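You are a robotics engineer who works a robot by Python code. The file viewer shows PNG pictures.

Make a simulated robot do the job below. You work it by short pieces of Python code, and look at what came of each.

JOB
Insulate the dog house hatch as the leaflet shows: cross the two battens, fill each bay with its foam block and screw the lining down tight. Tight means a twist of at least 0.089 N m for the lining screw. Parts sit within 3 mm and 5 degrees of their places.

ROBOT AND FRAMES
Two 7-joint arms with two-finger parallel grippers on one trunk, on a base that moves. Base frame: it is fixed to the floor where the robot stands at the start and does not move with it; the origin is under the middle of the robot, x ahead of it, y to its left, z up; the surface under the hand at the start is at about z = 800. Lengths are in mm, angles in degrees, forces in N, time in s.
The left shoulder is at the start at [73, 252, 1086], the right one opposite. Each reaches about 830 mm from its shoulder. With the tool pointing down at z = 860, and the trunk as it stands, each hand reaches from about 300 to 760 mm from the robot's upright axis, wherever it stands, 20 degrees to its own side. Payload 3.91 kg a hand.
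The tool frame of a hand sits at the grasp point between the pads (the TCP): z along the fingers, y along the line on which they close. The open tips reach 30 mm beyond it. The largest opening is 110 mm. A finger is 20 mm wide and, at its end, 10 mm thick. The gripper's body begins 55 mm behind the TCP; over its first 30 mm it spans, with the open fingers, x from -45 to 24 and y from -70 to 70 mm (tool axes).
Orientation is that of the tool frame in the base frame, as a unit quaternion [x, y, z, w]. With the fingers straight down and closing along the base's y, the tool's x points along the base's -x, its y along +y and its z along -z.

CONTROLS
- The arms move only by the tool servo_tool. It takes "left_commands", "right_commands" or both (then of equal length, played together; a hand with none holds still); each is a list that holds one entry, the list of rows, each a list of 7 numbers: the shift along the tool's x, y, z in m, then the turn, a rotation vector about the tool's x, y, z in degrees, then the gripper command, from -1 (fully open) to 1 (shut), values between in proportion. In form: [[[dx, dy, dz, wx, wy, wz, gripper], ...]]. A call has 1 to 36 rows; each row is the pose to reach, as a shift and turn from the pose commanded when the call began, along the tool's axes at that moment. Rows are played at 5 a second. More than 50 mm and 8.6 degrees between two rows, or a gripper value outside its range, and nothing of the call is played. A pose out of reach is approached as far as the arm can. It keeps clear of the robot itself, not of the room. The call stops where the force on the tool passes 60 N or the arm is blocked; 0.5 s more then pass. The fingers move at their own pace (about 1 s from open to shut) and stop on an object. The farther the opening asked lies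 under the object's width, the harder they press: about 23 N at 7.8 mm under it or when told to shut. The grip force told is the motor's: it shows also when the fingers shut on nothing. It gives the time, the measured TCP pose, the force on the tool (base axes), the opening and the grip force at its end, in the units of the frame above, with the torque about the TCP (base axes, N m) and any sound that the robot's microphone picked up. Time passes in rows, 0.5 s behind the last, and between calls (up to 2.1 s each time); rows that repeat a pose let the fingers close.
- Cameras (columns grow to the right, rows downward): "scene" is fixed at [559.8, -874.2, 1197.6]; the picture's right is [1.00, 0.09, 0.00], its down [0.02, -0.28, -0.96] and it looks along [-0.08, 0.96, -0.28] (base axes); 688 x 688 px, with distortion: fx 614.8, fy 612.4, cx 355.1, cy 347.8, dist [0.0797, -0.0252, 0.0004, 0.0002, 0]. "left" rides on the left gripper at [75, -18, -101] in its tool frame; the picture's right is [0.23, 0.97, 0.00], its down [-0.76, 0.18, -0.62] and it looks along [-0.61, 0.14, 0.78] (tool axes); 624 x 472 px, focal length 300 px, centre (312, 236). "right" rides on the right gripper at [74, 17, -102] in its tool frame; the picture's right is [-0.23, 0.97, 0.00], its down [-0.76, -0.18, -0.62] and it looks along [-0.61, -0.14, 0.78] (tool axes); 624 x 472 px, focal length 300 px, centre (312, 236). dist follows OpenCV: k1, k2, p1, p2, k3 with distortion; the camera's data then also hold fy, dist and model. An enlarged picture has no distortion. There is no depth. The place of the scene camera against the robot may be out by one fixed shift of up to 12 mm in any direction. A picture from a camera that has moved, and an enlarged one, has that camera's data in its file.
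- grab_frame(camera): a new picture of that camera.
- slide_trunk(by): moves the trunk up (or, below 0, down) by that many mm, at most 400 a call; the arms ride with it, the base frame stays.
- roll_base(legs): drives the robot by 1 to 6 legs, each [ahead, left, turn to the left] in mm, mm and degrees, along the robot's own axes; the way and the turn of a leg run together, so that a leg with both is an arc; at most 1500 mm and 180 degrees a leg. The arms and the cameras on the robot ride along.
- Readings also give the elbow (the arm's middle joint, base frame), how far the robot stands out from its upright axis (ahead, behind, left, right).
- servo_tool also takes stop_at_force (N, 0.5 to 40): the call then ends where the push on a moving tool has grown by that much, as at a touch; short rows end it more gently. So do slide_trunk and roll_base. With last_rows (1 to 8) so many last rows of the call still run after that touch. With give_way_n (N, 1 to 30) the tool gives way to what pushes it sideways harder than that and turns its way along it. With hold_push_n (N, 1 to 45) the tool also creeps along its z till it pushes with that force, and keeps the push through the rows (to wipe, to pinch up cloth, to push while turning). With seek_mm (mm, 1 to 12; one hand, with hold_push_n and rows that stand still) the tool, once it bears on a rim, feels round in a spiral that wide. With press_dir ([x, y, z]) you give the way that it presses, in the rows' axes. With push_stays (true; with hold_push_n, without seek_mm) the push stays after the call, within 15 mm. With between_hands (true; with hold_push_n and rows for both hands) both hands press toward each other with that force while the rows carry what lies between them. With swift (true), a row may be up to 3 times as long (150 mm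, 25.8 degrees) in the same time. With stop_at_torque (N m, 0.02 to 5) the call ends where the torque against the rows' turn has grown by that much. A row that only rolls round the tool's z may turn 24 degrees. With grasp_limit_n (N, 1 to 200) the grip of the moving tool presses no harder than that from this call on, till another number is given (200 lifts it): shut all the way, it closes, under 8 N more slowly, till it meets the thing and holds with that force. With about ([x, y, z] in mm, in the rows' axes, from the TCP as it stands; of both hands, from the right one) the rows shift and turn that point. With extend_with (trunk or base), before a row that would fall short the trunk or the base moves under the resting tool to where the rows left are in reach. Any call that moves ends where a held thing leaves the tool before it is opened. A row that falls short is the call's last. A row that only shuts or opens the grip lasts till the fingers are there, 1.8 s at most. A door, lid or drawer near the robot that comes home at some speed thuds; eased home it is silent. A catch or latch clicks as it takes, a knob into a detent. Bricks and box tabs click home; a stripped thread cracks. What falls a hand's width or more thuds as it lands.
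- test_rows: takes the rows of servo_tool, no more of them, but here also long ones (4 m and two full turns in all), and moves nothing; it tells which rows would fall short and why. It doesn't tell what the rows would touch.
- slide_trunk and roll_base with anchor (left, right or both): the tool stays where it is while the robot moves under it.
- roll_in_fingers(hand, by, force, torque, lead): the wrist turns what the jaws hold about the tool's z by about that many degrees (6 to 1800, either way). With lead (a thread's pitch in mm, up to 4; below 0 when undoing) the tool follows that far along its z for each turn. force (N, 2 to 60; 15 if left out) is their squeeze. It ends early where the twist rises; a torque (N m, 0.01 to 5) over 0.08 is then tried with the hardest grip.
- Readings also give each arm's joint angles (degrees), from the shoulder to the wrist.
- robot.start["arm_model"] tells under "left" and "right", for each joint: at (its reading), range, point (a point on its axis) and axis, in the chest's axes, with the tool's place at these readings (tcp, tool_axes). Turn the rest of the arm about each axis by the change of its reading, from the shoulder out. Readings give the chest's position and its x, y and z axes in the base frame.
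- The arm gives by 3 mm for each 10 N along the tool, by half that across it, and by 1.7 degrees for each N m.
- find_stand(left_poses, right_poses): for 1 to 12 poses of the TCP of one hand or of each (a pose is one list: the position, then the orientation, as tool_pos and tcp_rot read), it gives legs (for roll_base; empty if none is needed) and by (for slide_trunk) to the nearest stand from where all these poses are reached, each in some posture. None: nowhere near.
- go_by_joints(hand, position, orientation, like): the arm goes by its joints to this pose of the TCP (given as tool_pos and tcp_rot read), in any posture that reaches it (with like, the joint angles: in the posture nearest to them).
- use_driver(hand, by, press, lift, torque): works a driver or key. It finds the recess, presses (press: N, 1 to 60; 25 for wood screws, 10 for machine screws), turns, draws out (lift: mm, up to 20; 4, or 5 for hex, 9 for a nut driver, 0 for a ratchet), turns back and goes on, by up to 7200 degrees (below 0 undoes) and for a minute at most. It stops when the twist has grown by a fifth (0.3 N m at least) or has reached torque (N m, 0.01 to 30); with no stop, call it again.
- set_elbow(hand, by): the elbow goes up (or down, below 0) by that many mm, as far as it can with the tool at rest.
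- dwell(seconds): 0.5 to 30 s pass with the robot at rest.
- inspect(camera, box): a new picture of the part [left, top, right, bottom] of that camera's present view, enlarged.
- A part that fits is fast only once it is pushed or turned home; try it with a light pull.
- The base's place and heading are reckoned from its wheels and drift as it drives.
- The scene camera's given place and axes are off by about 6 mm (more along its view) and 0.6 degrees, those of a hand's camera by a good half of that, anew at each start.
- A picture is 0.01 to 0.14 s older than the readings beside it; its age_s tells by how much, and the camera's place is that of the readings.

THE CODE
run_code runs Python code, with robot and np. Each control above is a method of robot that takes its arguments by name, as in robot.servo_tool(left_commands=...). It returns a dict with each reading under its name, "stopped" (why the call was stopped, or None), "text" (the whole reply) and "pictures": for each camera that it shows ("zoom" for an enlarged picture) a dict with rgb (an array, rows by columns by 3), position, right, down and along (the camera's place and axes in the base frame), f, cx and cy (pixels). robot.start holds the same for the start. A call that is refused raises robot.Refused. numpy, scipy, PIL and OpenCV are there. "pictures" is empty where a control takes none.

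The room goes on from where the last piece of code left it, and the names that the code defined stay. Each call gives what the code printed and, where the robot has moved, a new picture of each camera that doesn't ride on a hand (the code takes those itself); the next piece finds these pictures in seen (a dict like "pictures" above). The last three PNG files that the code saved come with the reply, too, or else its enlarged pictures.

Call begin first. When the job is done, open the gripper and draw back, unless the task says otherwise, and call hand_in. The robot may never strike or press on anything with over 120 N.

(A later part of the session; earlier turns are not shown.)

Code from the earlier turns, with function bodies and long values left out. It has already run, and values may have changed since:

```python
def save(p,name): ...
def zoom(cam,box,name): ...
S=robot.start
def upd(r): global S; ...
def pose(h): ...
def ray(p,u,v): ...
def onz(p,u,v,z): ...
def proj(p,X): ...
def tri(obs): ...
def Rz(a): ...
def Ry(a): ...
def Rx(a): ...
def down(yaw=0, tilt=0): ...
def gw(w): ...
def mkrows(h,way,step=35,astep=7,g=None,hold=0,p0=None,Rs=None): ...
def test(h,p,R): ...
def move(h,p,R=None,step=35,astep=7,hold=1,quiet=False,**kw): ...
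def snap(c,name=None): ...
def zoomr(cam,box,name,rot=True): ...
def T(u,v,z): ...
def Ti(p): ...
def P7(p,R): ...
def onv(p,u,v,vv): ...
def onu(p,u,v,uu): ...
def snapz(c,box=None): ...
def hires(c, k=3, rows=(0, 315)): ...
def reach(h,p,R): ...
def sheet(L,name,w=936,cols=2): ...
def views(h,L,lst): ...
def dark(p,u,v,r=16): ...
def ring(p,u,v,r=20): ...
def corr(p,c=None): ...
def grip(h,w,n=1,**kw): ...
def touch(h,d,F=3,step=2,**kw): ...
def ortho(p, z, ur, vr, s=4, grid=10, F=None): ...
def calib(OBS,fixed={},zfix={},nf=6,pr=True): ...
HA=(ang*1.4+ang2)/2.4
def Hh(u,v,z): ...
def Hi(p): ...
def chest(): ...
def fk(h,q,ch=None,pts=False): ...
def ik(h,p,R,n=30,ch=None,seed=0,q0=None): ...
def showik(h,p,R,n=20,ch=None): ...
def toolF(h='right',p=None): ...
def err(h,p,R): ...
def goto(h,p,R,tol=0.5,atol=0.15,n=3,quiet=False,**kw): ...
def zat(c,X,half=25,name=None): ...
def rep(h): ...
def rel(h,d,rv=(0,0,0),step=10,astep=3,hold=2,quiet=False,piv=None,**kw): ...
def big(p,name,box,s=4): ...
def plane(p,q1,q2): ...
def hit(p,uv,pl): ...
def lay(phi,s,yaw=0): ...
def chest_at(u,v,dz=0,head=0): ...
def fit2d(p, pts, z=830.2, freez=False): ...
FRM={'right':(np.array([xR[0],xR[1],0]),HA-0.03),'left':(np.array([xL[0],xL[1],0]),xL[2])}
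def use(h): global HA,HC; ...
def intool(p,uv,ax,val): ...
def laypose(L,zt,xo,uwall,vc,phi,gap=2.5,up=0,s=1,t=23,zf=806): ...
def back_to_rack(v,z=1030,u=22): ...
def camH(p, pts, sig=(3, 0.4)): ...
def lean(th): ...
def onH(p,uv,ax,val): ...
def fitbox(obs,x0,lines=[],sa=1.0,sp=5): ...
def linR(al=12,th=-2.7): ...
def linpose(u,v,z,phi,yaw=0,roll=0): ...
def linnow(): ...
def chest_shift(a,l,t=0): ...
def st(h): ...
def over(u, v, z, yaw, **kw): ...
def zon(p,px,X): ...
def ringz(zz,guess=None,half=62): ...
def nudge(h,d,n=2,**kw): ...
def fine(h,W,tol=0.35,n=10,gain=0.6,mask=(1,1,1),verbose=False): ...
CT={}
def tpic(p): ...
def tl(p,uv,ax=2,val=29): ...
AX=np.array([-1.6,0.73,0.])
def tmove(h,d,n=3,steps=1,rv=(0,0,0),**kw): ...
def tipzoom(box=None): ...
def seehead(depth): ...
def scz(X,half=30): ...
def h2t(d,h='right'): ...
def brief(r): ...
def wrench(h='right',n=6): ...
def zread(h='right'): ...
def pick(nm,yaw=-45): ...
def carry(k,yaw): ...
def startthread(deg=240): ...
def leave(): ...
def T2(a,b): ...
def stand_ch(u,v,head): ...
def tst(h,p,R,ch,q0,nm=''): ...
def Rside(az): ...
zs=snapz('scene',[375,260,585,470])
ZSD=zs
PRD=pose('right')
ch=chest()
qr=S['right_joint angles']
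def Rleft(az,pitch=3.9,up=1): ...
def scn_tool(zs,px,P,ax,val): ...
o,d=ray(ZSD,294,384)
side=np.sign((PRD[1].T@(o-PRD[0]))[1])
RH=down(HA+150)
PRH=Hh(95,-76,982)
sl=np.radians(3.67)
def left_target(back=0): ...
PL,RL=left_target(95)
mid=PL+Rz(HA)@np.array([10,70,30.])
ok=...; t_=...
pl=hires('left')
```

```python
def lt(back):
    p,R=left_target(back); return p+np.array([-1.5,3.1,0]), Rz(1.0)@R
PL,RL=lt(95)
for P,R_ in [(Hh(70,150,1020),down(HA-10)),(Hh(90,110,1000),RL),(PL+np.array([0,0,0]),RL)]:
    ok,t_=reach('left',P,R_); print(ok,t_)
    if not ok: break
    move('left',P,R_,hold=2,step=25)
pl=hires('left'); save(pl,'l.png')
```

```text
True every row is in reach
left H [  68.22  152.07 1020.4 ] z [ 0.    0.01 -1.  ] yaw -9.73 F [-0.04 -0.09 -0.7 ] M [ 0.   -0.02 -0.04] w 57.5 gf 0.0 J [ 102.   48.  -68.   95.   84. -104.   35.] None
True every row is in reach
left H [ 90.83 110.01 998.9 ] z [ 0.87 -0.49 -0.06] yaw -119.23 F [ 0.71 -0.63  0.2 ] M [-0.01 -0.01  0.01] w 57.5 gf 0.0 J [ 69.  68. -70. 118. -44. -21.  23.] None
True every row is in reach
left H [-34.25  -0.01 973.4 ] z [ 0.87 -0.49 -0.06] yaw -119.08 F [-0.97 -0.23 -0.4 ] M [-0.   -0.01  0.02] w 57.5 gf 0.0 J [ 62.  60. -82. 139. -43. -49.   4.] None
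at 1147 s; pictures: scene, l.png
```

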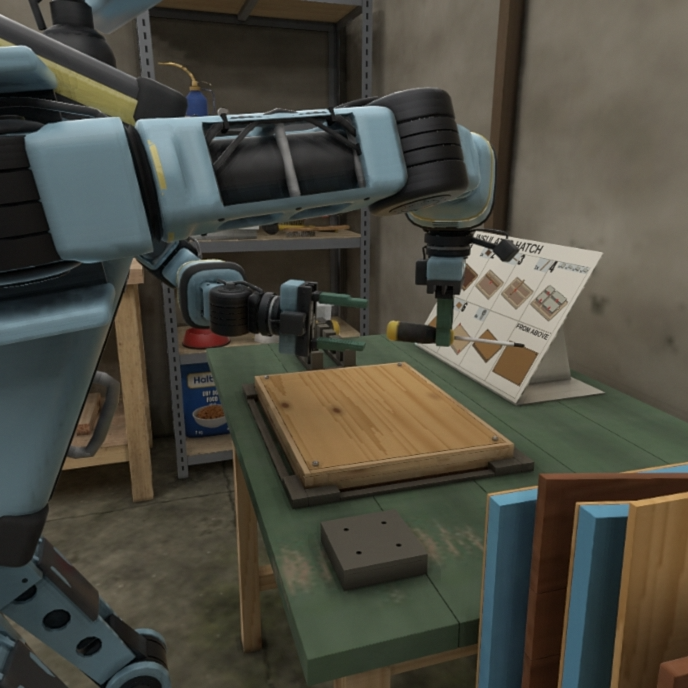

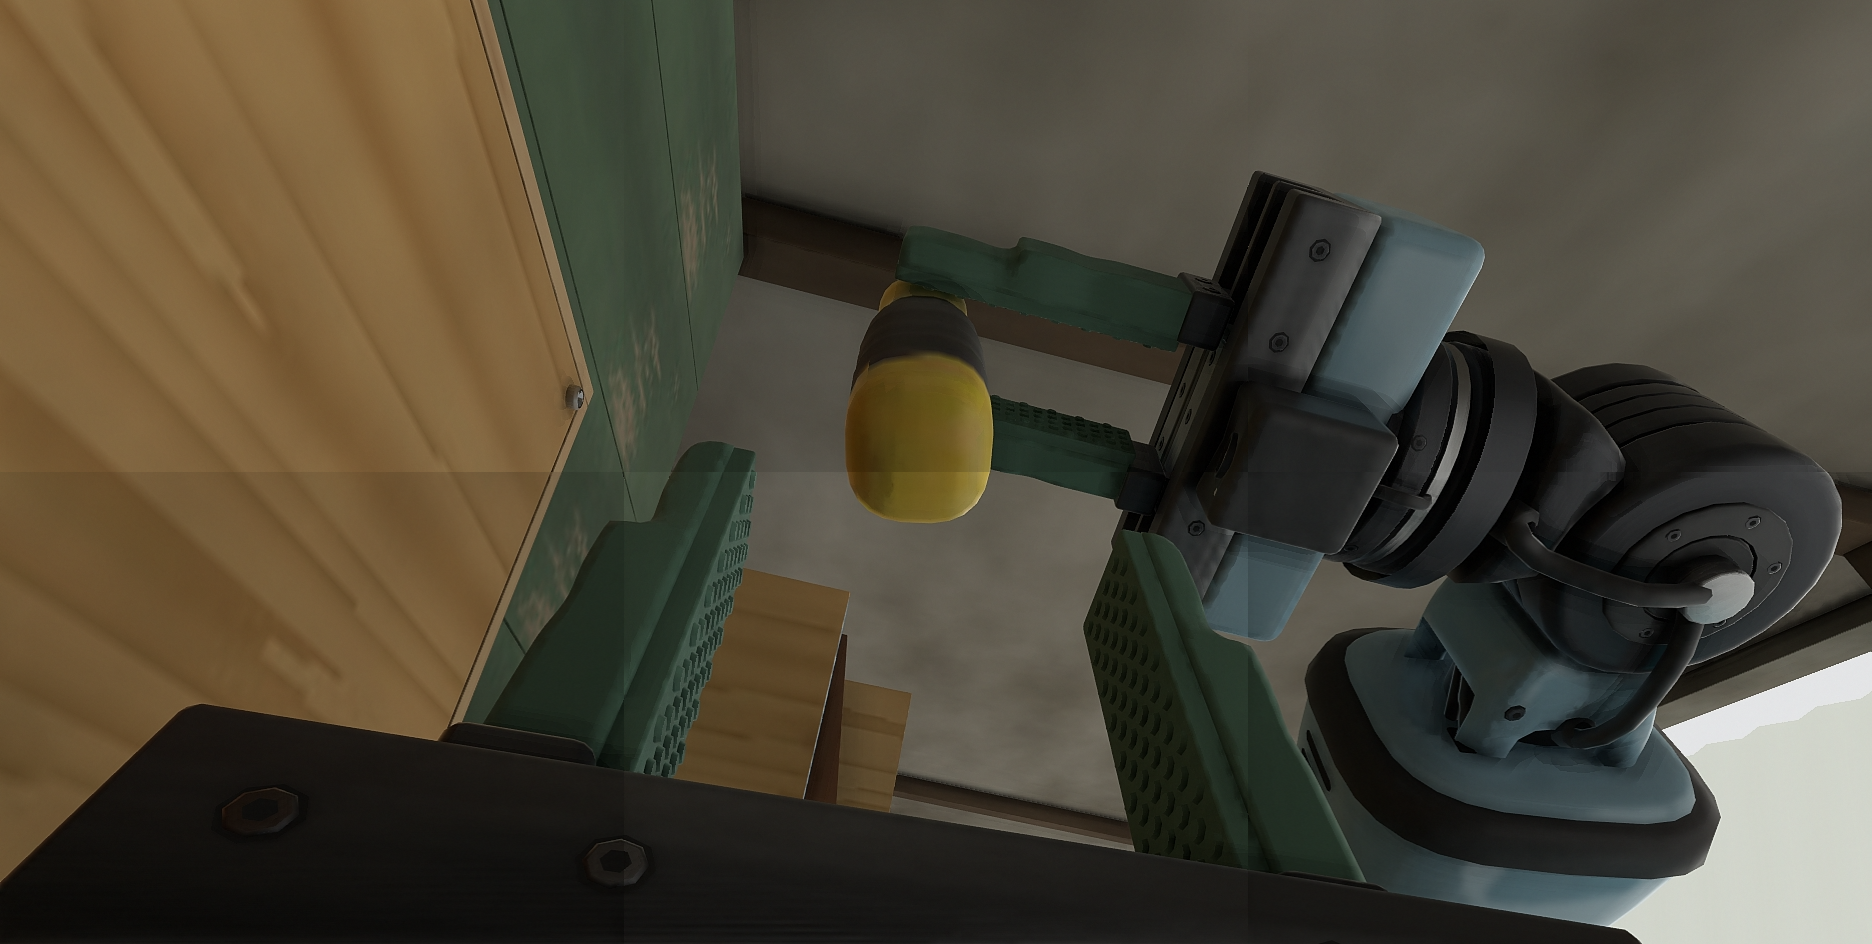

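```python
al=np.array([-0.61,0.14,0.78]); 
L_=[pl]
al=np.mean([o_['tR'].T@np.array(o_['along']) for o_ in L_],0); ri=np.mean([o_['tR'].T@np.array(o_['right']) for o_ in L_],0); print(al,ri,pl['tR'].T@(np.array(pl['position'])-pl['tp']))
# mirror of the right camera's averaged axes
ar=CT['right']; al=ar['along']*np.array([1,-1,1]); ri=ar['right']*np.array([-1,1,-1]); ri-=al*(ri@al); ri/=np.linalg.norm(ri); print(al,ri)
CT['left']=dict(position=np.array([75.,-18,-101.]),along=al,right=ri,down=np.cross(al,ri))
print('tips',tl(pl,(755,452)),tl(pl,(1124,532)))
for nm,px,zz_ in [('butt far side',(922,522),66),('L',(846,440),75),('R',(993,425),75),('band near side',(922,354),83),('collar L',(880,303),155),('collar R',(966,305),155),('rt finger near outer tip',(910,228),140)]:
    print(nm,tl(pl,px,2,zz_))
zs=snapz('scene',[290,250,470,400]); save(zs,'o.png')
```

```text
[-0.61  0.14  0.78] [ 0.22  0.97 -0.  ] [  75.37  -17.04 -100.35]
[-0.61  0.14  0.78] [ 0.23  0.97 -0.  ]
tips [  9.92 -31.48  29.  ] [10.04 28.65 29.  ]
butt far side [-14.14   0.04  66.  ]
L [ -4.15 -18.28  75.  ]
R [ 5.79 10.25 75.  ]
band near side [13.77 -6.41 83.  ]
collar L [  2.49 -15.99 155.  ]
collar R [  7.34   6.79 155.  ]
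rt finger near outer tip [ 24.94 -12.33 140.  ]
at 1147 s; pictures: o.png
```

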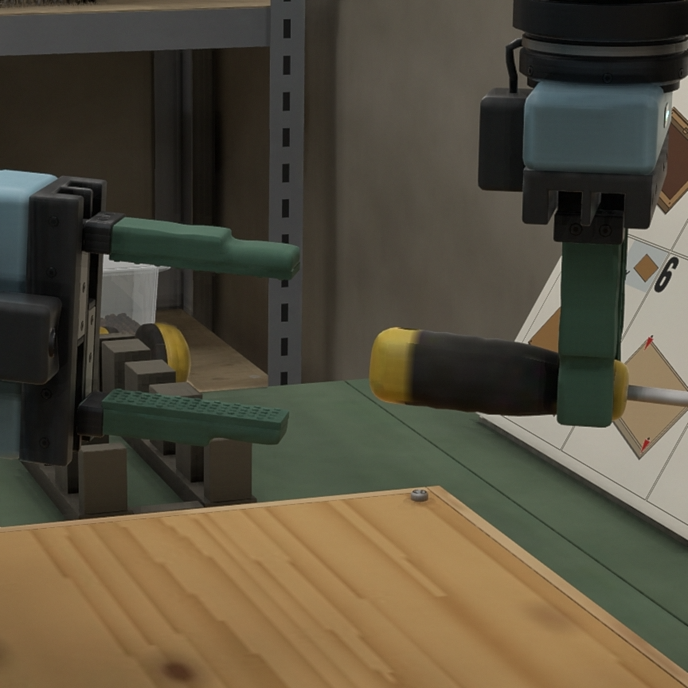

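```python
tmove('left',[0,-2.8,0],n=1)
r=tmove('left',[0,0,70],steps=14,n=2,stop_at_force=3); rep('left')
pl2=hires('left'); save(pl2,'l.png')
zs=snapz('scene',[340,260,480,400]); save(zs,'o.png')
```

```text
left H [ 27.98 -32.23 965.8 ] z [ 0.87 -0.49 -0.06] yaw -119.13 F [ 0.92  0.37 -0.4 ] M [-0.01 -0.01  0.02] w 57.5 gf 0.1 J [ 68.  50. -82. 128. -37. -46.   2.] None
at 1151 s; pictures: scene, l.png, o.png
```

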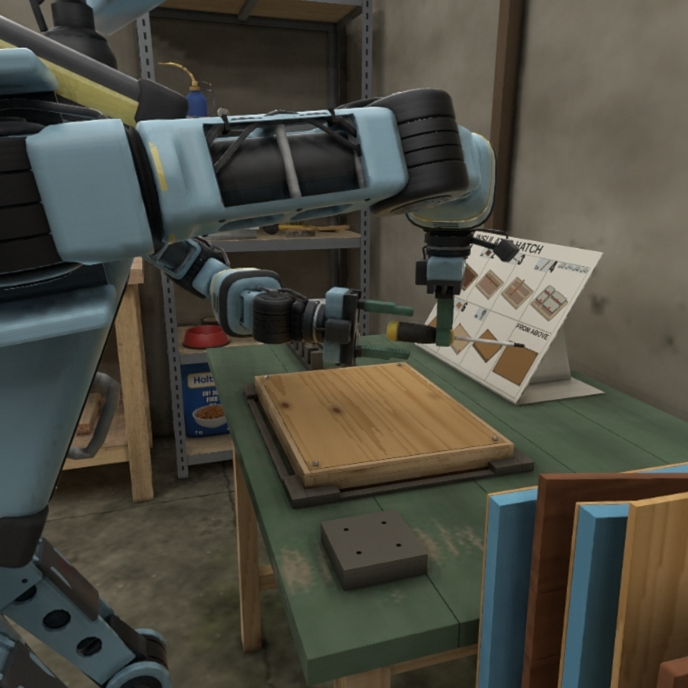

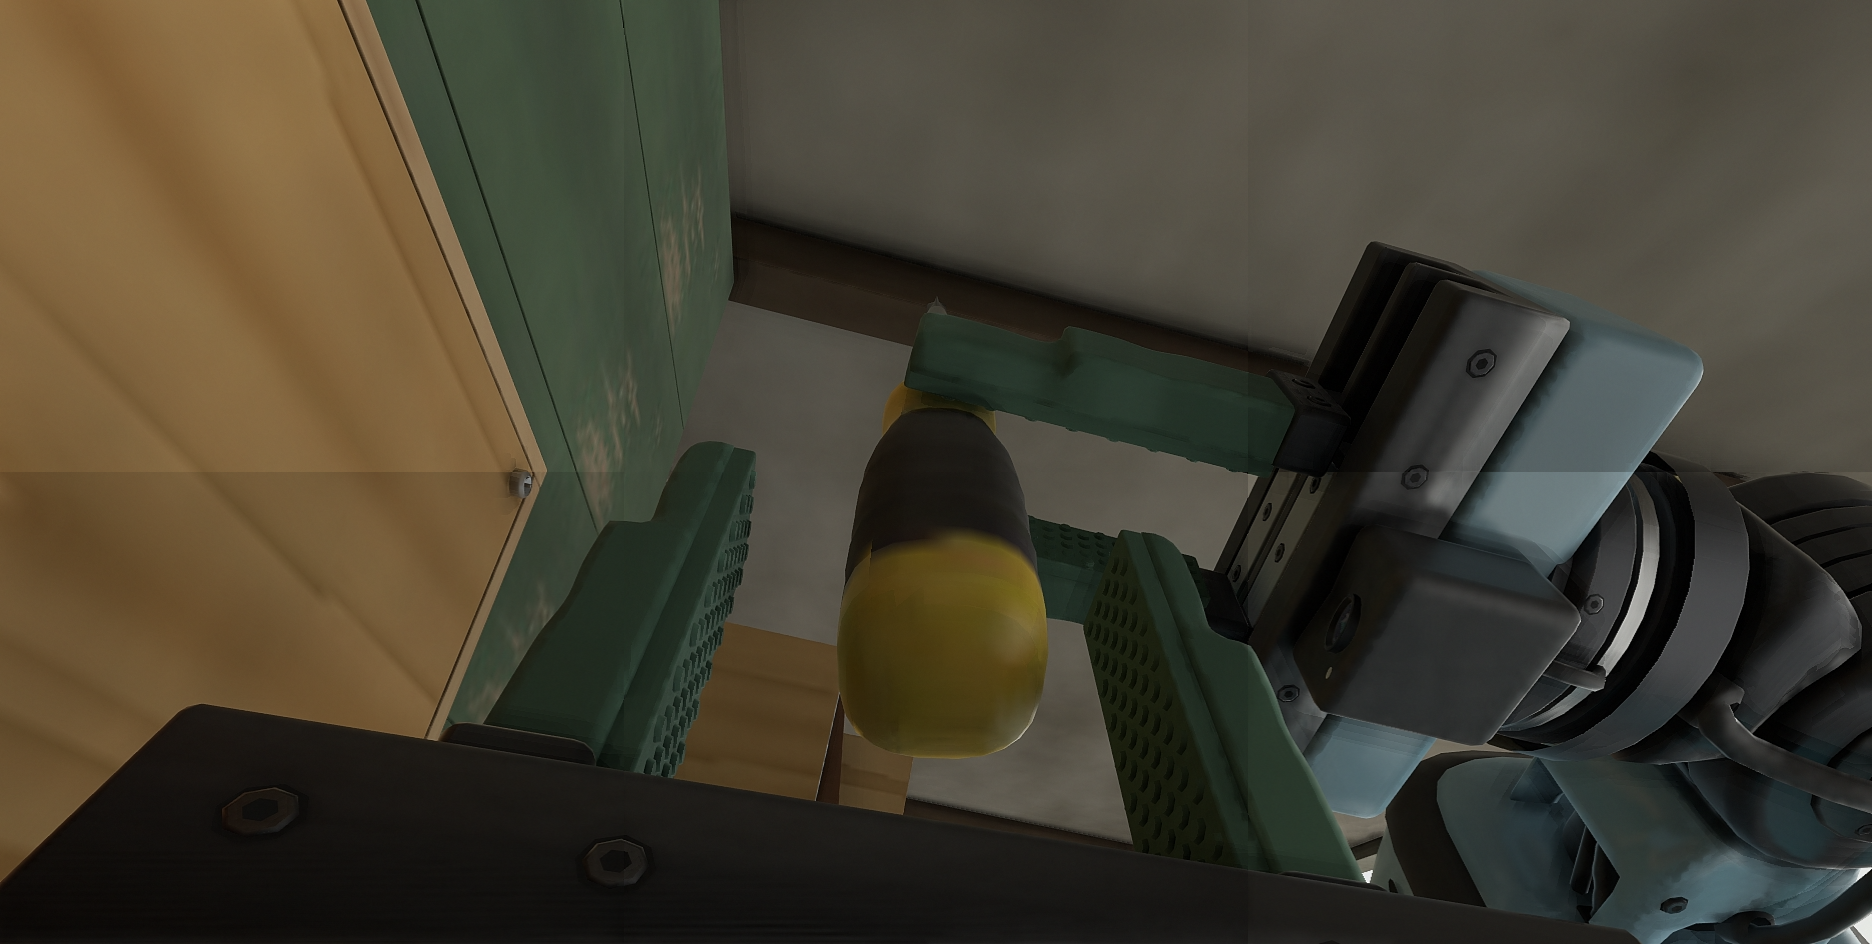

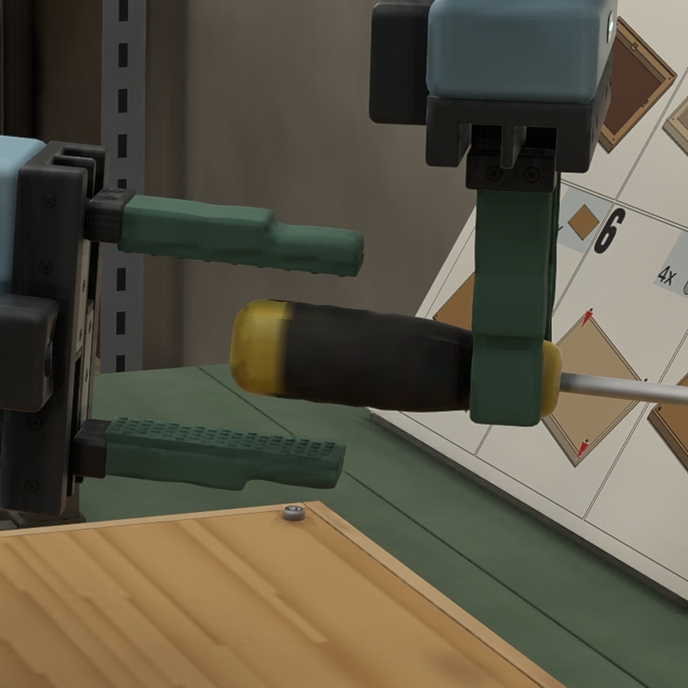

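```python
AXL=np.array([0.8,-1.4,0])
for nm,px,zz_ in [('tip',(937,298),198.6),('butt far side',(945,758),-2),('L',(838,660),6),('R',(1048,650),6),('band near side',(955,535),9),('collar L',(883,415),88),('collar R',(996,420),88),('rt finger inner corner',(905,385),69.5)]:
    print(nm,tl(pl2,px,2,zz_)-AXL)
def tri_tool(a,b,shift):
    o1,d1=ray(tpic(a[0]),*a[1]); o2,d2=ray(tpic(b[0]),*b[1]); o1=o1-np.array(shift)
    A=np.zeros((3,3)); B=np.zeros(3)
    for o,d in((o1,d1),(o2,d2)):
        M=np.eye(3)-np.outer(d,d); A+=M; B+=M@o
    return np.linalg.solve(A,B)
print('corner',tri_tool((pl,(897,277)),(pl2,(905,385)),[0,-2.8,70])-AXL)
s1=tri_tool((pl,(1320,250)),(pl2,(1481,364)),[0,-2.8,70]); s2=tri_tool((pl,(1279,342)),(pl2,(1415,477)),[0,-2.8,70]); s3=tri_tool((pl,(1197,527)),(pl2,(1288,693)),[0,-2.8,70])
print(s1-AXL,s2-AXL,s3-AXL)
```

```text
tip [ -4.15   2.95 198.6 ]
butt far side [-18.61   6.3   -2.  ]
L [-10.08 -12.14   6.  ]
R [-1.2  17.91  6.  ]
band near side [12.51  0.29  9.  ]
collar L [ -3.01 -10.07  88.  ]
collar R [ 1.53 14.04 88.  ]
rt finger inner corner [10.67 -7.74 69.5 ]
corner [17.74 -9.09 48.42]
[45.3  78.28 39.95] [25.93 78.32 39.47] [-21.88  79.25  39.85]
at 1151 s; pictures: none, as the robot has not moved
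```

```python
tmove('left',[-3,2.4,0],n=1)
r=tmove('left',[0,0,26],steps=8,n=2,stop_at_force=3); rep('left')
grip('left',42,n=2)
pl3=hires('left'); save(pl3,'l.png')
pr3=snapz('right',[230,160,430,310]); 
zs=snapz('scene',[350,270,490,410]); sheet([pr3,zs],'o.png',w=688,cols=2)
```

```text
left H [ 50.74 -49.43 966.7 ] z [ 0.87 -0.49 -0.06] yaw -119.08 F [-0.07 -0.41  0.2 ] M [ 0.02 -0.01  0.02] w 57.5 gf 0.1 J [ 70.  47. -81. 124. -34. -46.   1.] None
left H [ 50.74 -49.43 966.7 ] z [ 0.87 -0.49 -0.06] yaw -119.08 F [ 0.    0.76 -0.2 ] M [-0.02 -0.02  0.01] w 42.6 gf 0.2 J [ 70.  47. -81. 124. -34. -46.   1.] None
at 1154 s; pictures: scene, l.png, o.png
```

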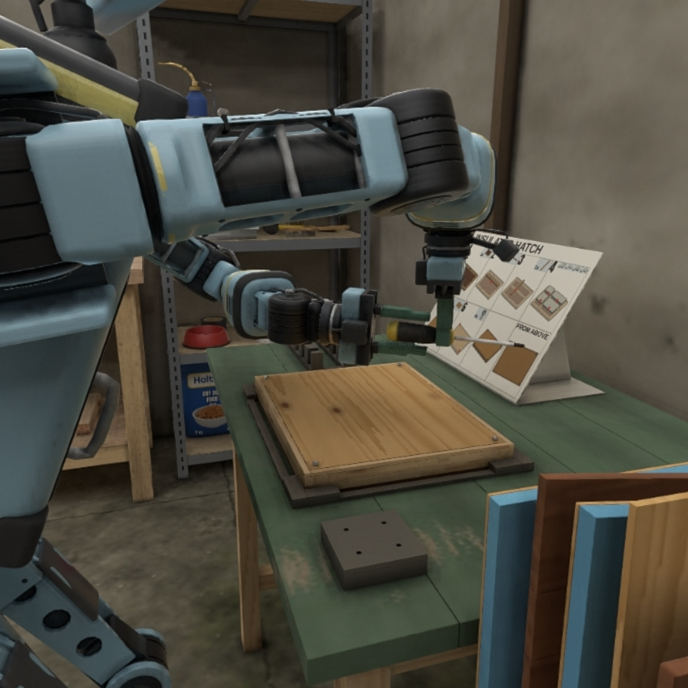

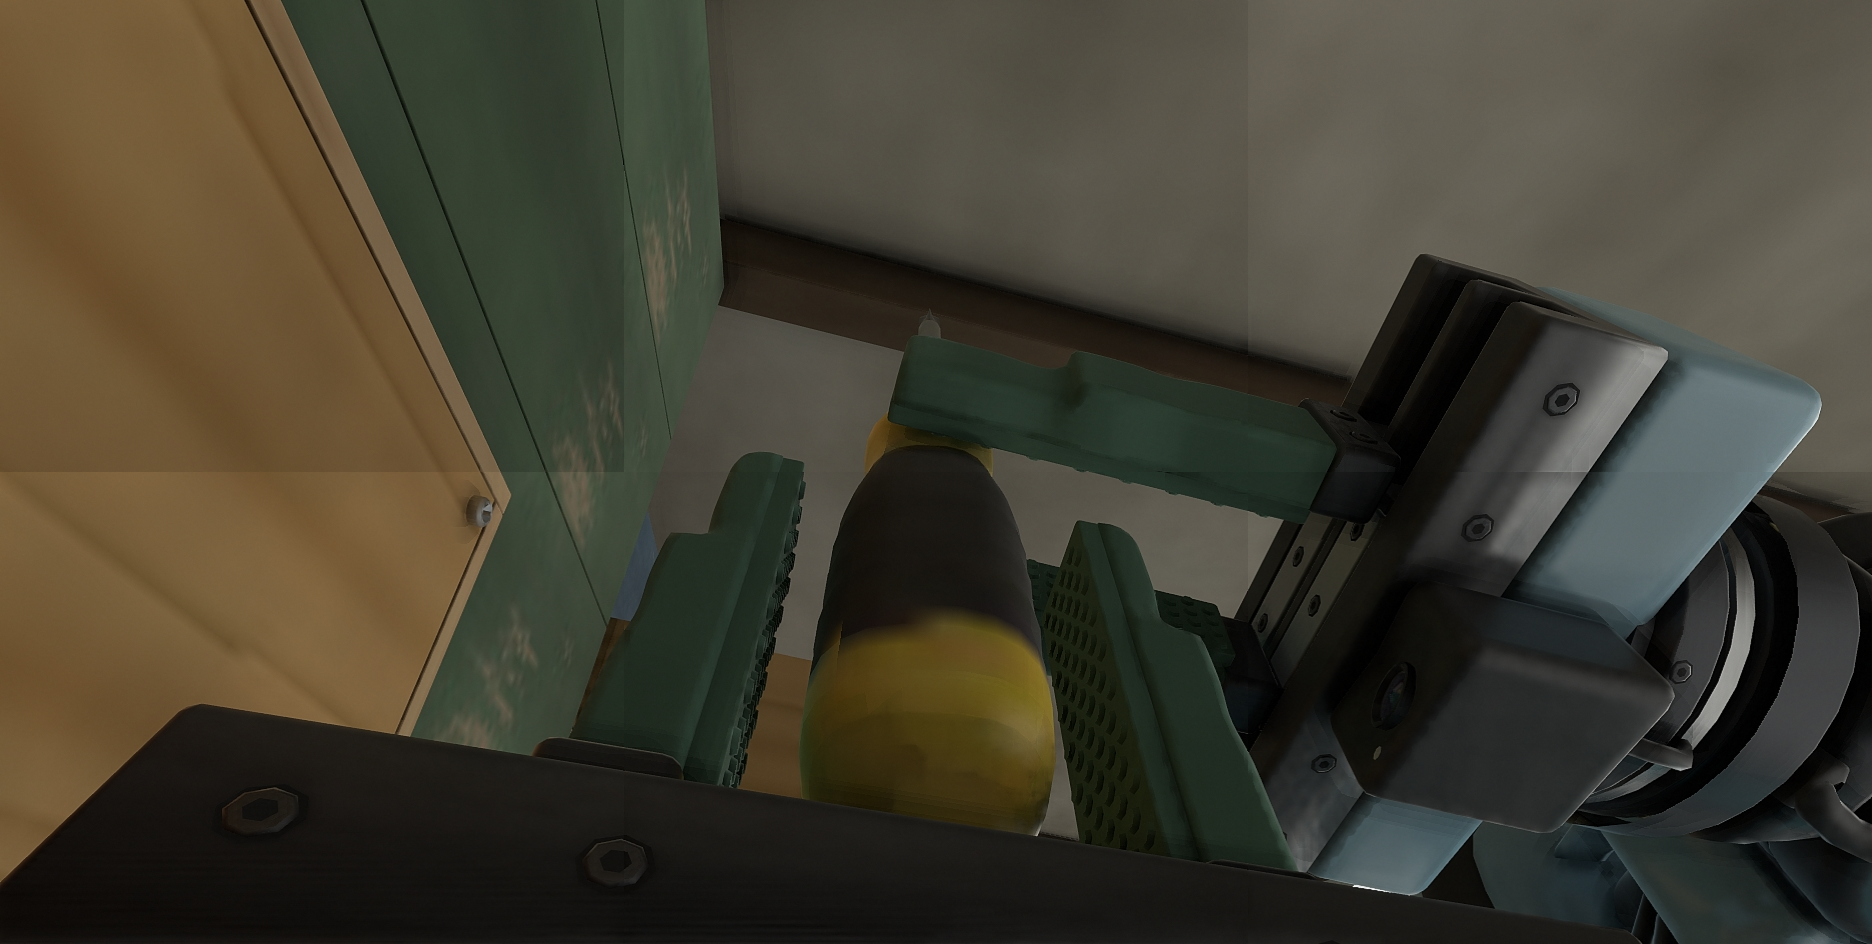

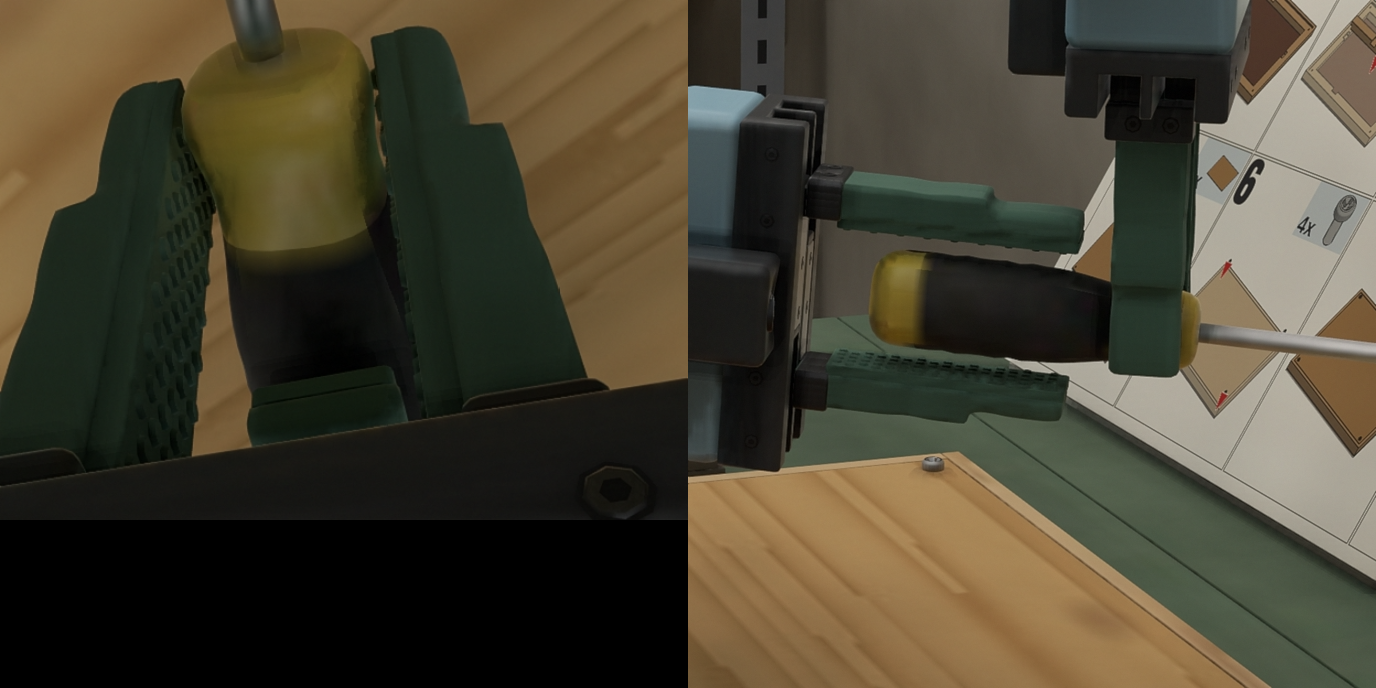

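```python
for nm,px,zz_ in [('tip',(930,311),172.6),('L',(800,750),-18),('R',(1055,720),-18),('band near side',(945,615),-17),('collar L',(866,455),62),('collar R',(993,462),62),('rt finger inner corner',(888,418),43.5)]:
    print(nm,tl(pl3,px,2,zz_)-AXL)
# left upper finger's tip in the right camera
for px in [(252,388),(393,366)]: print(tl(pr3,px,2,18.3-21.3)-AX)
print(tl(pr3,(262,57),2,21)-AX)
```

```text
tip [ -1.73   0.11 172.6 ]
L [ -7.58 -15.49 -18.  ]
R [  4.42  14.42 -18.  ]
band near side [ 15.58  -2.25 -17.  ]
collar L [ -1.6  -12.61  62.  ]
collar R [ 2.62 11.57 62.  ]
rt finger inner corner [ 13.5  -10.67  43.5 ]
[-33.68  -9.51  -3.  ]
[-33.85  13.59  -3.  ]
[11.9   2.91 21.  ]
at 1154 s; pictures: none, as the robot has not moved
```

```python
tmove('left',[-0.8,-0.4,0],n=2)
grip('left',35,n=1)
grip('left',-1,n=4)
r=robot.dwell(seconds=0.6); upd(r); print(r['left_mean force'],r['right_mean force'],r['left_moment'],r['right_moment'],r['left_width'],r['left_finger_force'])
HO_L=pose('left'); HO_R=pose('right'); HO_LJ=S['left_joint angles']; HO_RJ=S['right_joint angles']
zs=snapz('scene',[350,270,530,410]); save(zs,'o.png')
```

```text
left H [ 48.88 -47.43 965.2 ] z [ 0.87 -0.49 -0.06] yaw -119.13 F [-0.99 -0.77 -0.6 ] M [-0.   -0.01  0.02] w 34.3 gf 0.0 J [ 70.  47. -81. 124. -34. -46.   1.] None
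left H [ 48.88 -47.43 965.3 ] z [ 0.87 -0.49 -0.06] yaw -119.13 F [0.26 0.87 1.5 ] M [ 0.01  0.03 -0.01] w 29.1 gf 23.1 J [ 70.  47. -81. 124. -34. -46.   1.] None
[-0.06, 0.26, 0.78] [0.37, 0.16, -1.7] [-0.02, -0.02, 0.0] [-0.01, -0.02, 0.0] 29.1 23.5
at 1157 s; pictures: scene, o.png
```

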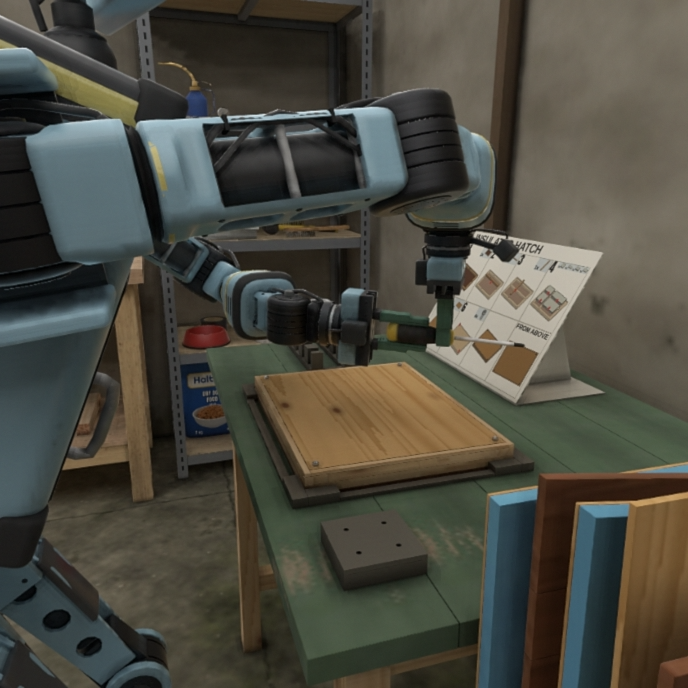

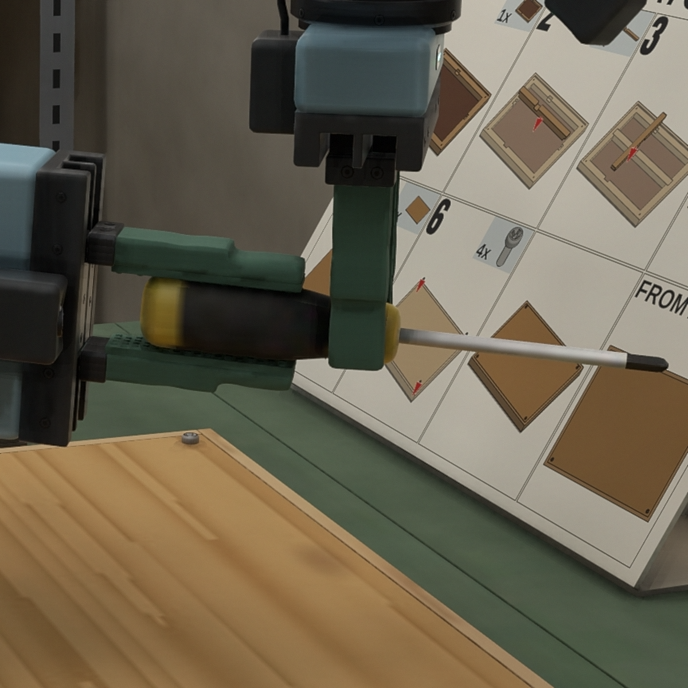

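```python
grip('right',50,n=2)
tmove('right',[0,0,-60],steps=4,n=1,stop_at_force=4)
use('right')
for P,R_ in [(Hh(120,-250,1090),down(HA+170)),(Hh(170,-480,1120),down(HA+170))]:
    ok,t_=reach('right',P,R_); print(ok,t_)
    if not ok: break
    move('right',P,R_)
print(Hi(np.array(S['right_elbow'])))
rep('left')
pl4=hires('left'); save(pl4,'l.png')
zs=snapz('scene',[350,270,530,410]); save(zs,'o.png')
```

```text
right H [ 95.43 -76.61 983.  ] z [ 0.  0. -1.] yaw 149.72 F [ 0.38 -0.38 -0.9 ] M [-0.   -0.03  0.01] w 49.8 gf 0.0 J [ 121.   -6. -106.   58.  -74.   80.   92.] None
True every row is in reach
right H [ 121.18 -250.78 1091.8 ] z [ 0.  0. -1.] yaw 169.93 F [ 0.12 -0.49 -0.2 ] M [-0.01  0.02 -0.05] w 49.8 gf 0.1 J [ 131.   20. -102.   73.  -72.   90.   62.] None
True every row is in reach
right H [ 169.03 -478.32 1120.3 ] z [-0.01 -0.   -1.  ] yaw 169.81 F [-0.26  0.66 -0.6 ] M [ 0.02 -0.04 -0.01] w 49.8 gf 0.1 J [ 131.   36. -102.   57.  -77.   98.   31.] None
[-124.79 -564.06 1265.8 ]
left H [ 48.99 -47.15 965.  ] z [ 0.87 -0.49 -0.06] yaw -119.08 F [-0.72 -0.67  0.6 ] M [0.01 0.07 0.06] w 29.1 gf 22.9 J [ 71.  47. -83. 124. -35. -46.   2.] None
at 1164 s; pictures: scene, l.png, o.png
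```

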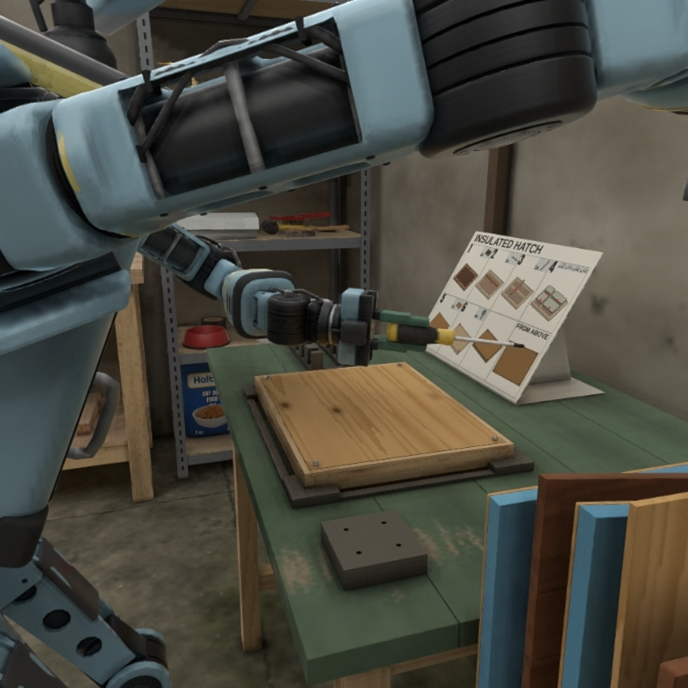

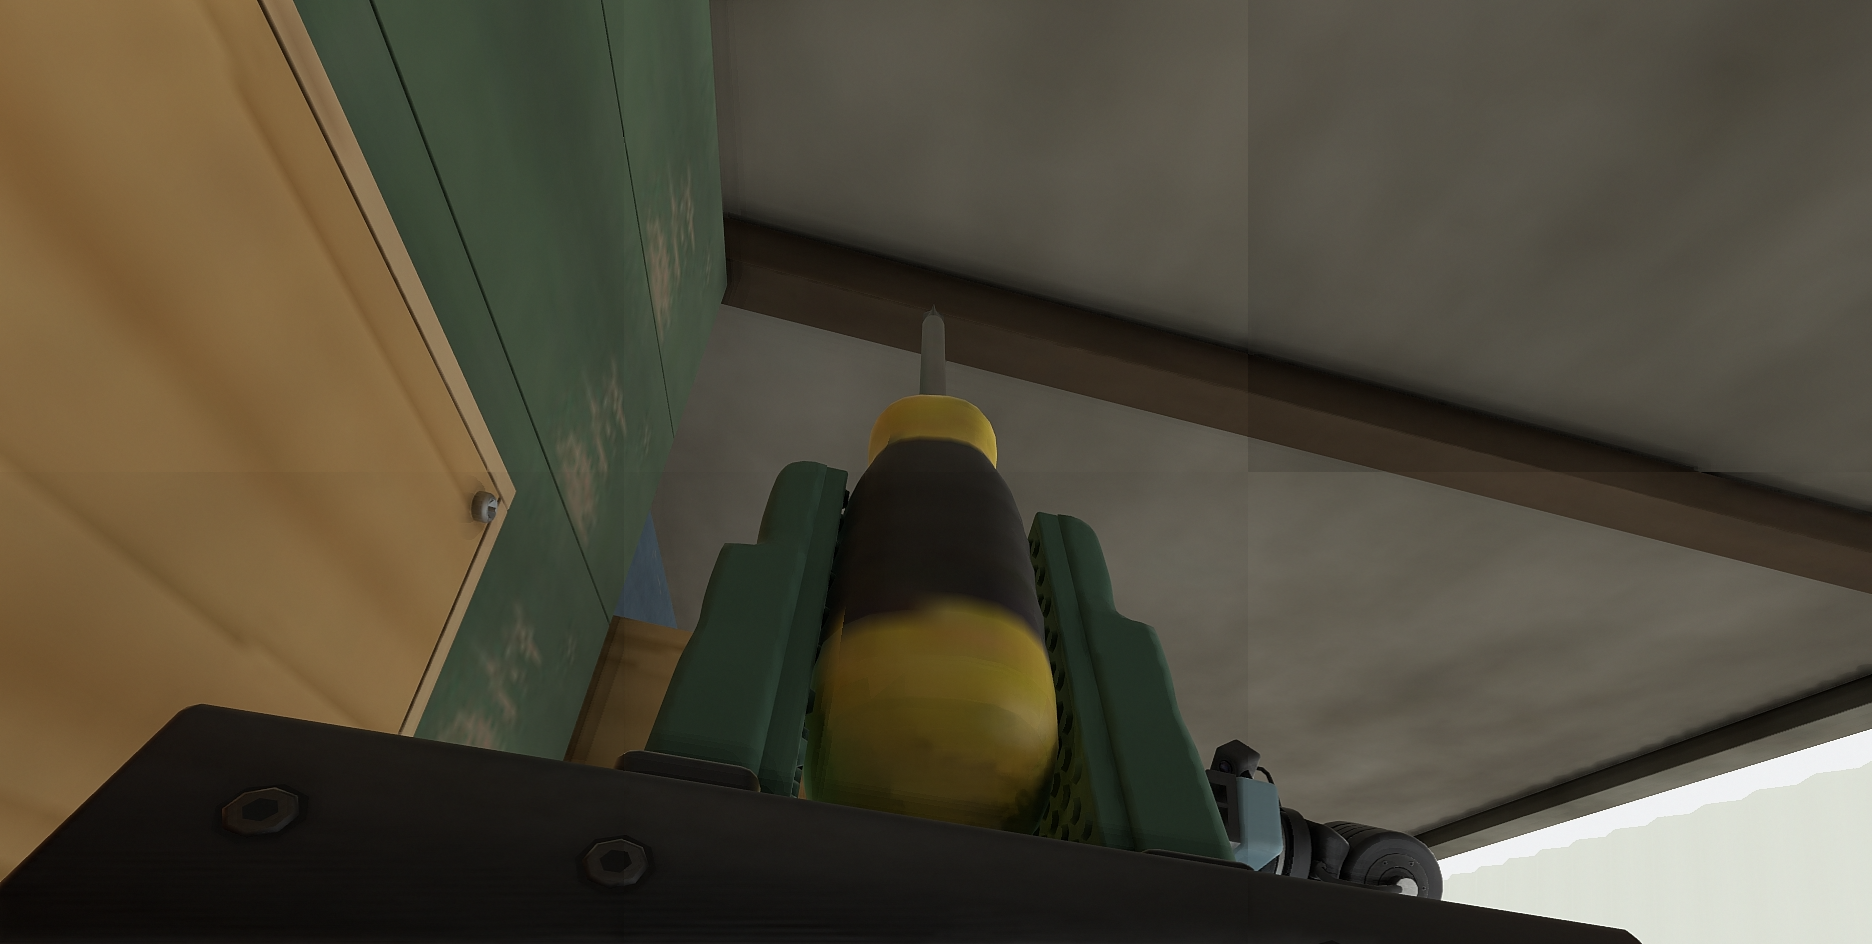

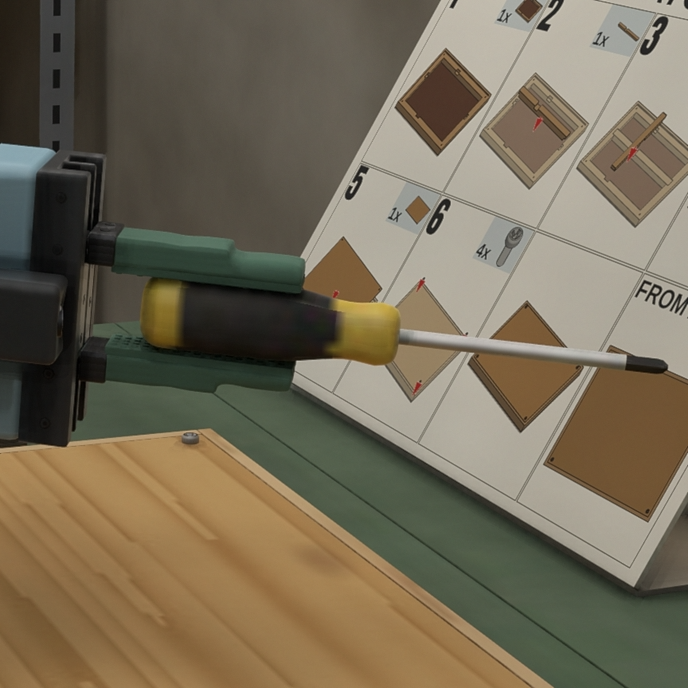

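```python
use('left')
p,R=pose('left')
for P,R_ in [(Hh(80,-20,1070),R),(Hh(0,-100,1060),down(HA-10))]:
    ok,t_=reach('left',P,R_); print(ok,t_)
    if not ok: break
    move('left',P,R_,hold=2)
TIPL=173.
def sczoom(X,half=20):
    p=snapz('scene'); u_,v_=proj(p,X)[0]; return [int(u_-half),int(v_-half),int(u_+half),int(v_+half)]
p,R=pose('left'); bx=sczoom(p+R[:,2]*TIPL+np.array([-15,0,0]),25); print(bx)
print(S["left joints allow a turn about the tool's z of"])
RZ=[]
for k in range(3):
    if k: tmove('left',[0,0,0],rv=(0,0,-90),steps=5,n=3)
    RZ.append((snapz('scene',bx),pose('left'))); rep('left')
sheet([z_[0] for z_ in RZ],'o.png',w=688,cols=3)
```

```text
True every row is in reach
left H [  81.19  -22.22 1069.2 ] z [ 0.87 -0.49 -0.06] yaw -119.63 F [-0.01  0.22 -0.8 ] M [ 0.04  0.05 -0.03] w 29.1 gf 22.5 J [ 86.  52. -79. 128. -12. -45.  -7.] None
True every row is in reach
left H [  -0.61 -100.43 1060.4 ] z [-0.  0. -1.] yaw -9.95 F [ 0.14  0.81 -0.8 ] M [0.02 0.01 0.  ] w 29.1 gf 22.9 J [ 110.   17.  -74.   99.   90. -106.   72.] None
[363, 365, 413, 415]
[240.0, -100.0]
left H [  -0.61 -100.43 1060.4 ] z [-0.  0. -1.] yaw -9.95 F [ 0.14  0.81 -0.8 ] M [0.02 0.01 0.  ] w 29.1 gf 22.9 J [ 110.   17.  -74.   99.   90. -106.   72.] None
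left H [  -1.47 -100.16 1060.9 ] z [-0.  0. -1.] yaw 79.97 F [0.44 0.24 0.4 ] M [0.01 0.01 0.01] w 29.1 gf 22.7 J [118.  18. -84.  99.  96. -98. 161.] None
left H [  -0.65 -100.52 1061.9 ] z [-0. -0. -1.] yaw 128.98 F [-0.3  -0.19 -1.4 ] M [ 0.02 -0.02  0.  ] w 29.1 gf 22.8 J [ 167.   -6. -147.   98.  161.  -50.  172.] None
at 1174 s; pictures: scene
```

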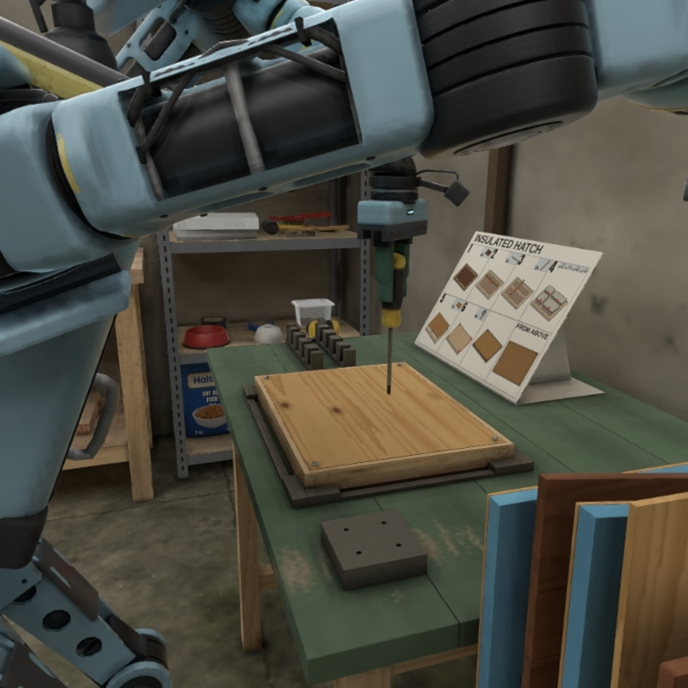

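```python
print(S['stopped'],Hi(np.array(S['left_elbow'])))
tmove('left',[0,0,0],rv=(0,0,140),steps=10,n=2); rep('left'); print(Hi(np.array(S['left_elbow'])))
ez=S['left_elbow'][2]
if ez>1260:
    r=robot.set_elbow(hand='left',by=float(1240-ez)); upd(r); rep('left'); print(Hi(np.array(S['left_elbow'])))
move('left',Hh(0,-100,1060),down(HA-10),hold=2)
RZ=[]
for k in range(3):
    if k: tmove('left',[0,0,0],rv=(0,0,90),steps=5,n=3)
    RZ.append((snapz('scene',bx),pose('left'))); rep('left')
sheet([z_[0] for z_ in RZ],'o.png',w=624,cols=3)
```

```text
None [-187.38   67.71 1427.4 ]
left H [  -1.42 -100.29 1062.4 ] z [-0.01  0.   -1.  ] yaw -11.10 F [-0.85 -0.94 -0.6 ] M [-0.01 -0.01  0.04] w 29.1 gf 23.1 J [ 140.   16. -110.   98.  115.  -76.   63.] None
[-105.36  179.83 1319.  ]
left H [  -1.64 -102.27 1061.8 ] z [-0.  0. -1.] yaw -10.98 F [ 0.02 -0.45 -0.6 ] M [0.03 0.02 0.03] w 29.1 gf 23.3 J [124.  19. -90.  99. 101. -92.  69.] None
[ -82.92  193.74 1235.4 ]
left H [   1.26  -99.18 1059.9 ] z [-0. -0. -1.] yaw -9.95 F [-0.12 -0.27 -1.  ] M [-0.01 -0.01  0.04] w 29.1 gf 23.0 J [124.  19. -90.  98. 101. -92.  70.] None
left H [   1.26  -99.18 1059.9 ] z [-0. -0. -1.] yaw -9.95 F [-0.12 -0.27 -1.  ] M [-0.01 -0.01  0.04] w 29.1 gf 23.0 J [124.  19. -90.  98. 101. -92.  70.] None
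left H [   0.81  -99.2  1060.3 ] z [-0. -0. -1.] yaw -100.19 F [ 0.86 -0.27 -1.1 ] M [0.   0.01 0.01] w 29.1 gf 22.9 J [119.  19. -86.  98.  97. -96. -20.] None
left H [   0.94  -99.15 1059.9 ] z [-0. -0. -1.] yaw 169.94 F [-1.   -0.54 -1.1 ] M [-0.02 -0.    0.01] w 29.1 gf 22.4 J [ 117.   19.  -82.   98.   95.  -98. -109.] None
at 1182 s; pictures: scene, o.png
```

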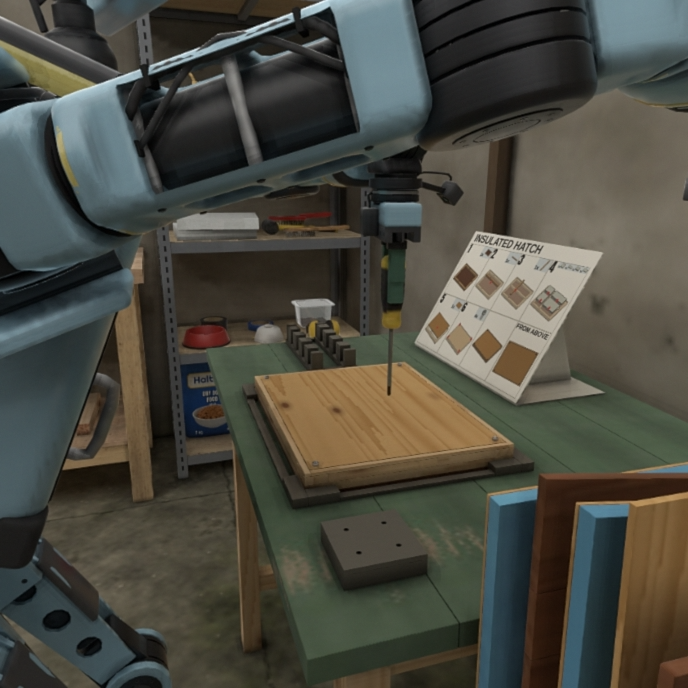

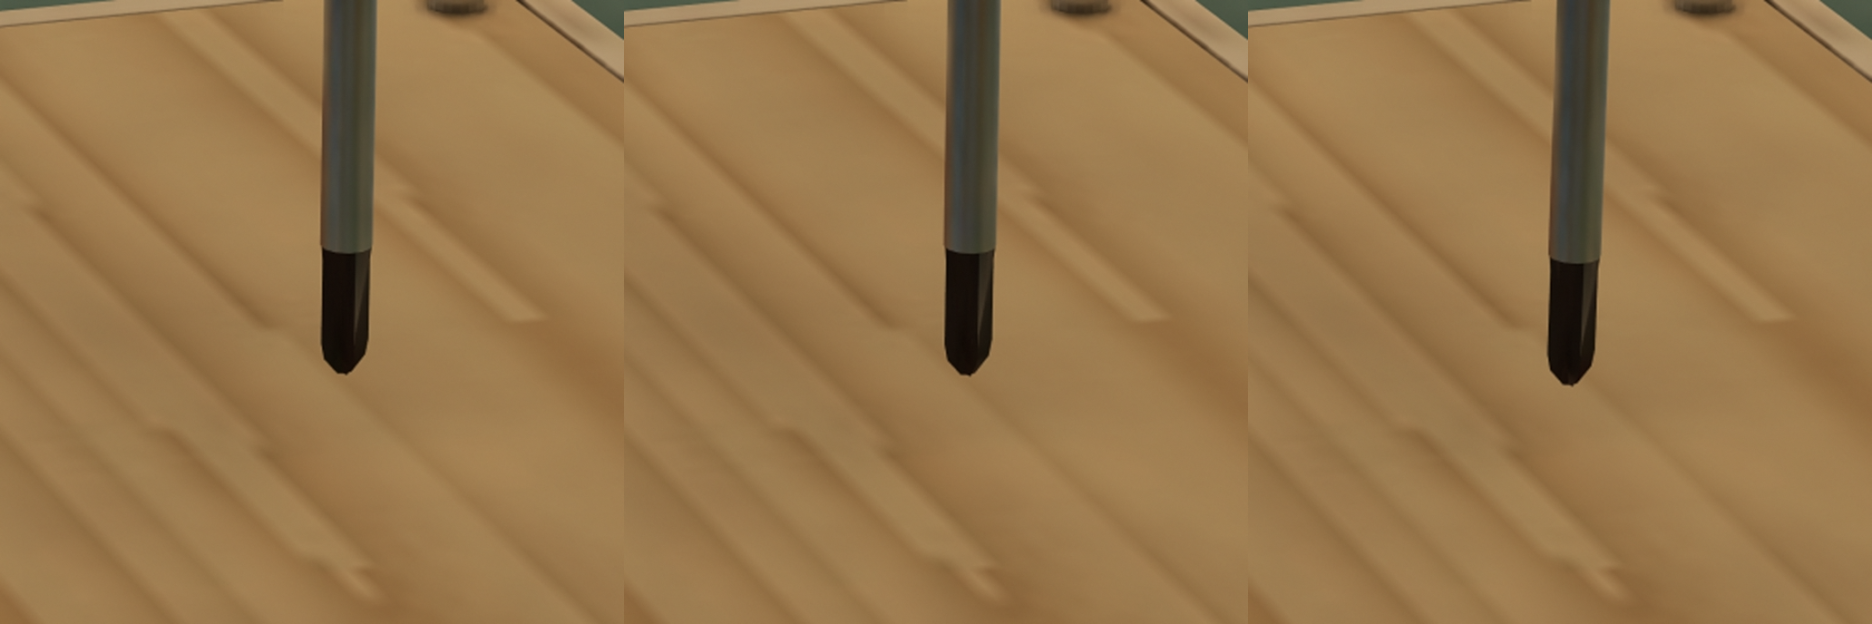

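```python
tmove('left',[0,0,0],rv=(0,0,-160),steps=8,n=1)
FRM['left']=(FRM['right'][0]+np.array([-1.5,3.1,0]),FRM['right'][1]+1.0); use('left')
ok,t_=reach('left',Hh(-131.6,-181.2,1035),down(HA-30)); print(ok,t_)
move('left',Hh(-131.6,-181.2,1060),down(HA-30),quiet=True)
move('left',Hh(-131.6,-181.2,1035),down(HA-30),hold=3,step=13)
LB=[272,70,352,130]
zl=snapz('left',LB); zs=snapz('scene',[288,420,348,480])
sheet([zl,zs],'o.png',w=624,cols=2)
```

```text
True every row is in reach
left H [-130.19 -180.69 1035.2 ] z [ 0.  0. -1.] yaw -30.02 F [-1.13  0.18 -0.4 ] M [ 0.01 -0.02 -0.04] w 29.1 gf 22.8 J [122.   7. -89. 113. 100. -88.  76.] None
at 1186 s; pictures: scene, o.png
```

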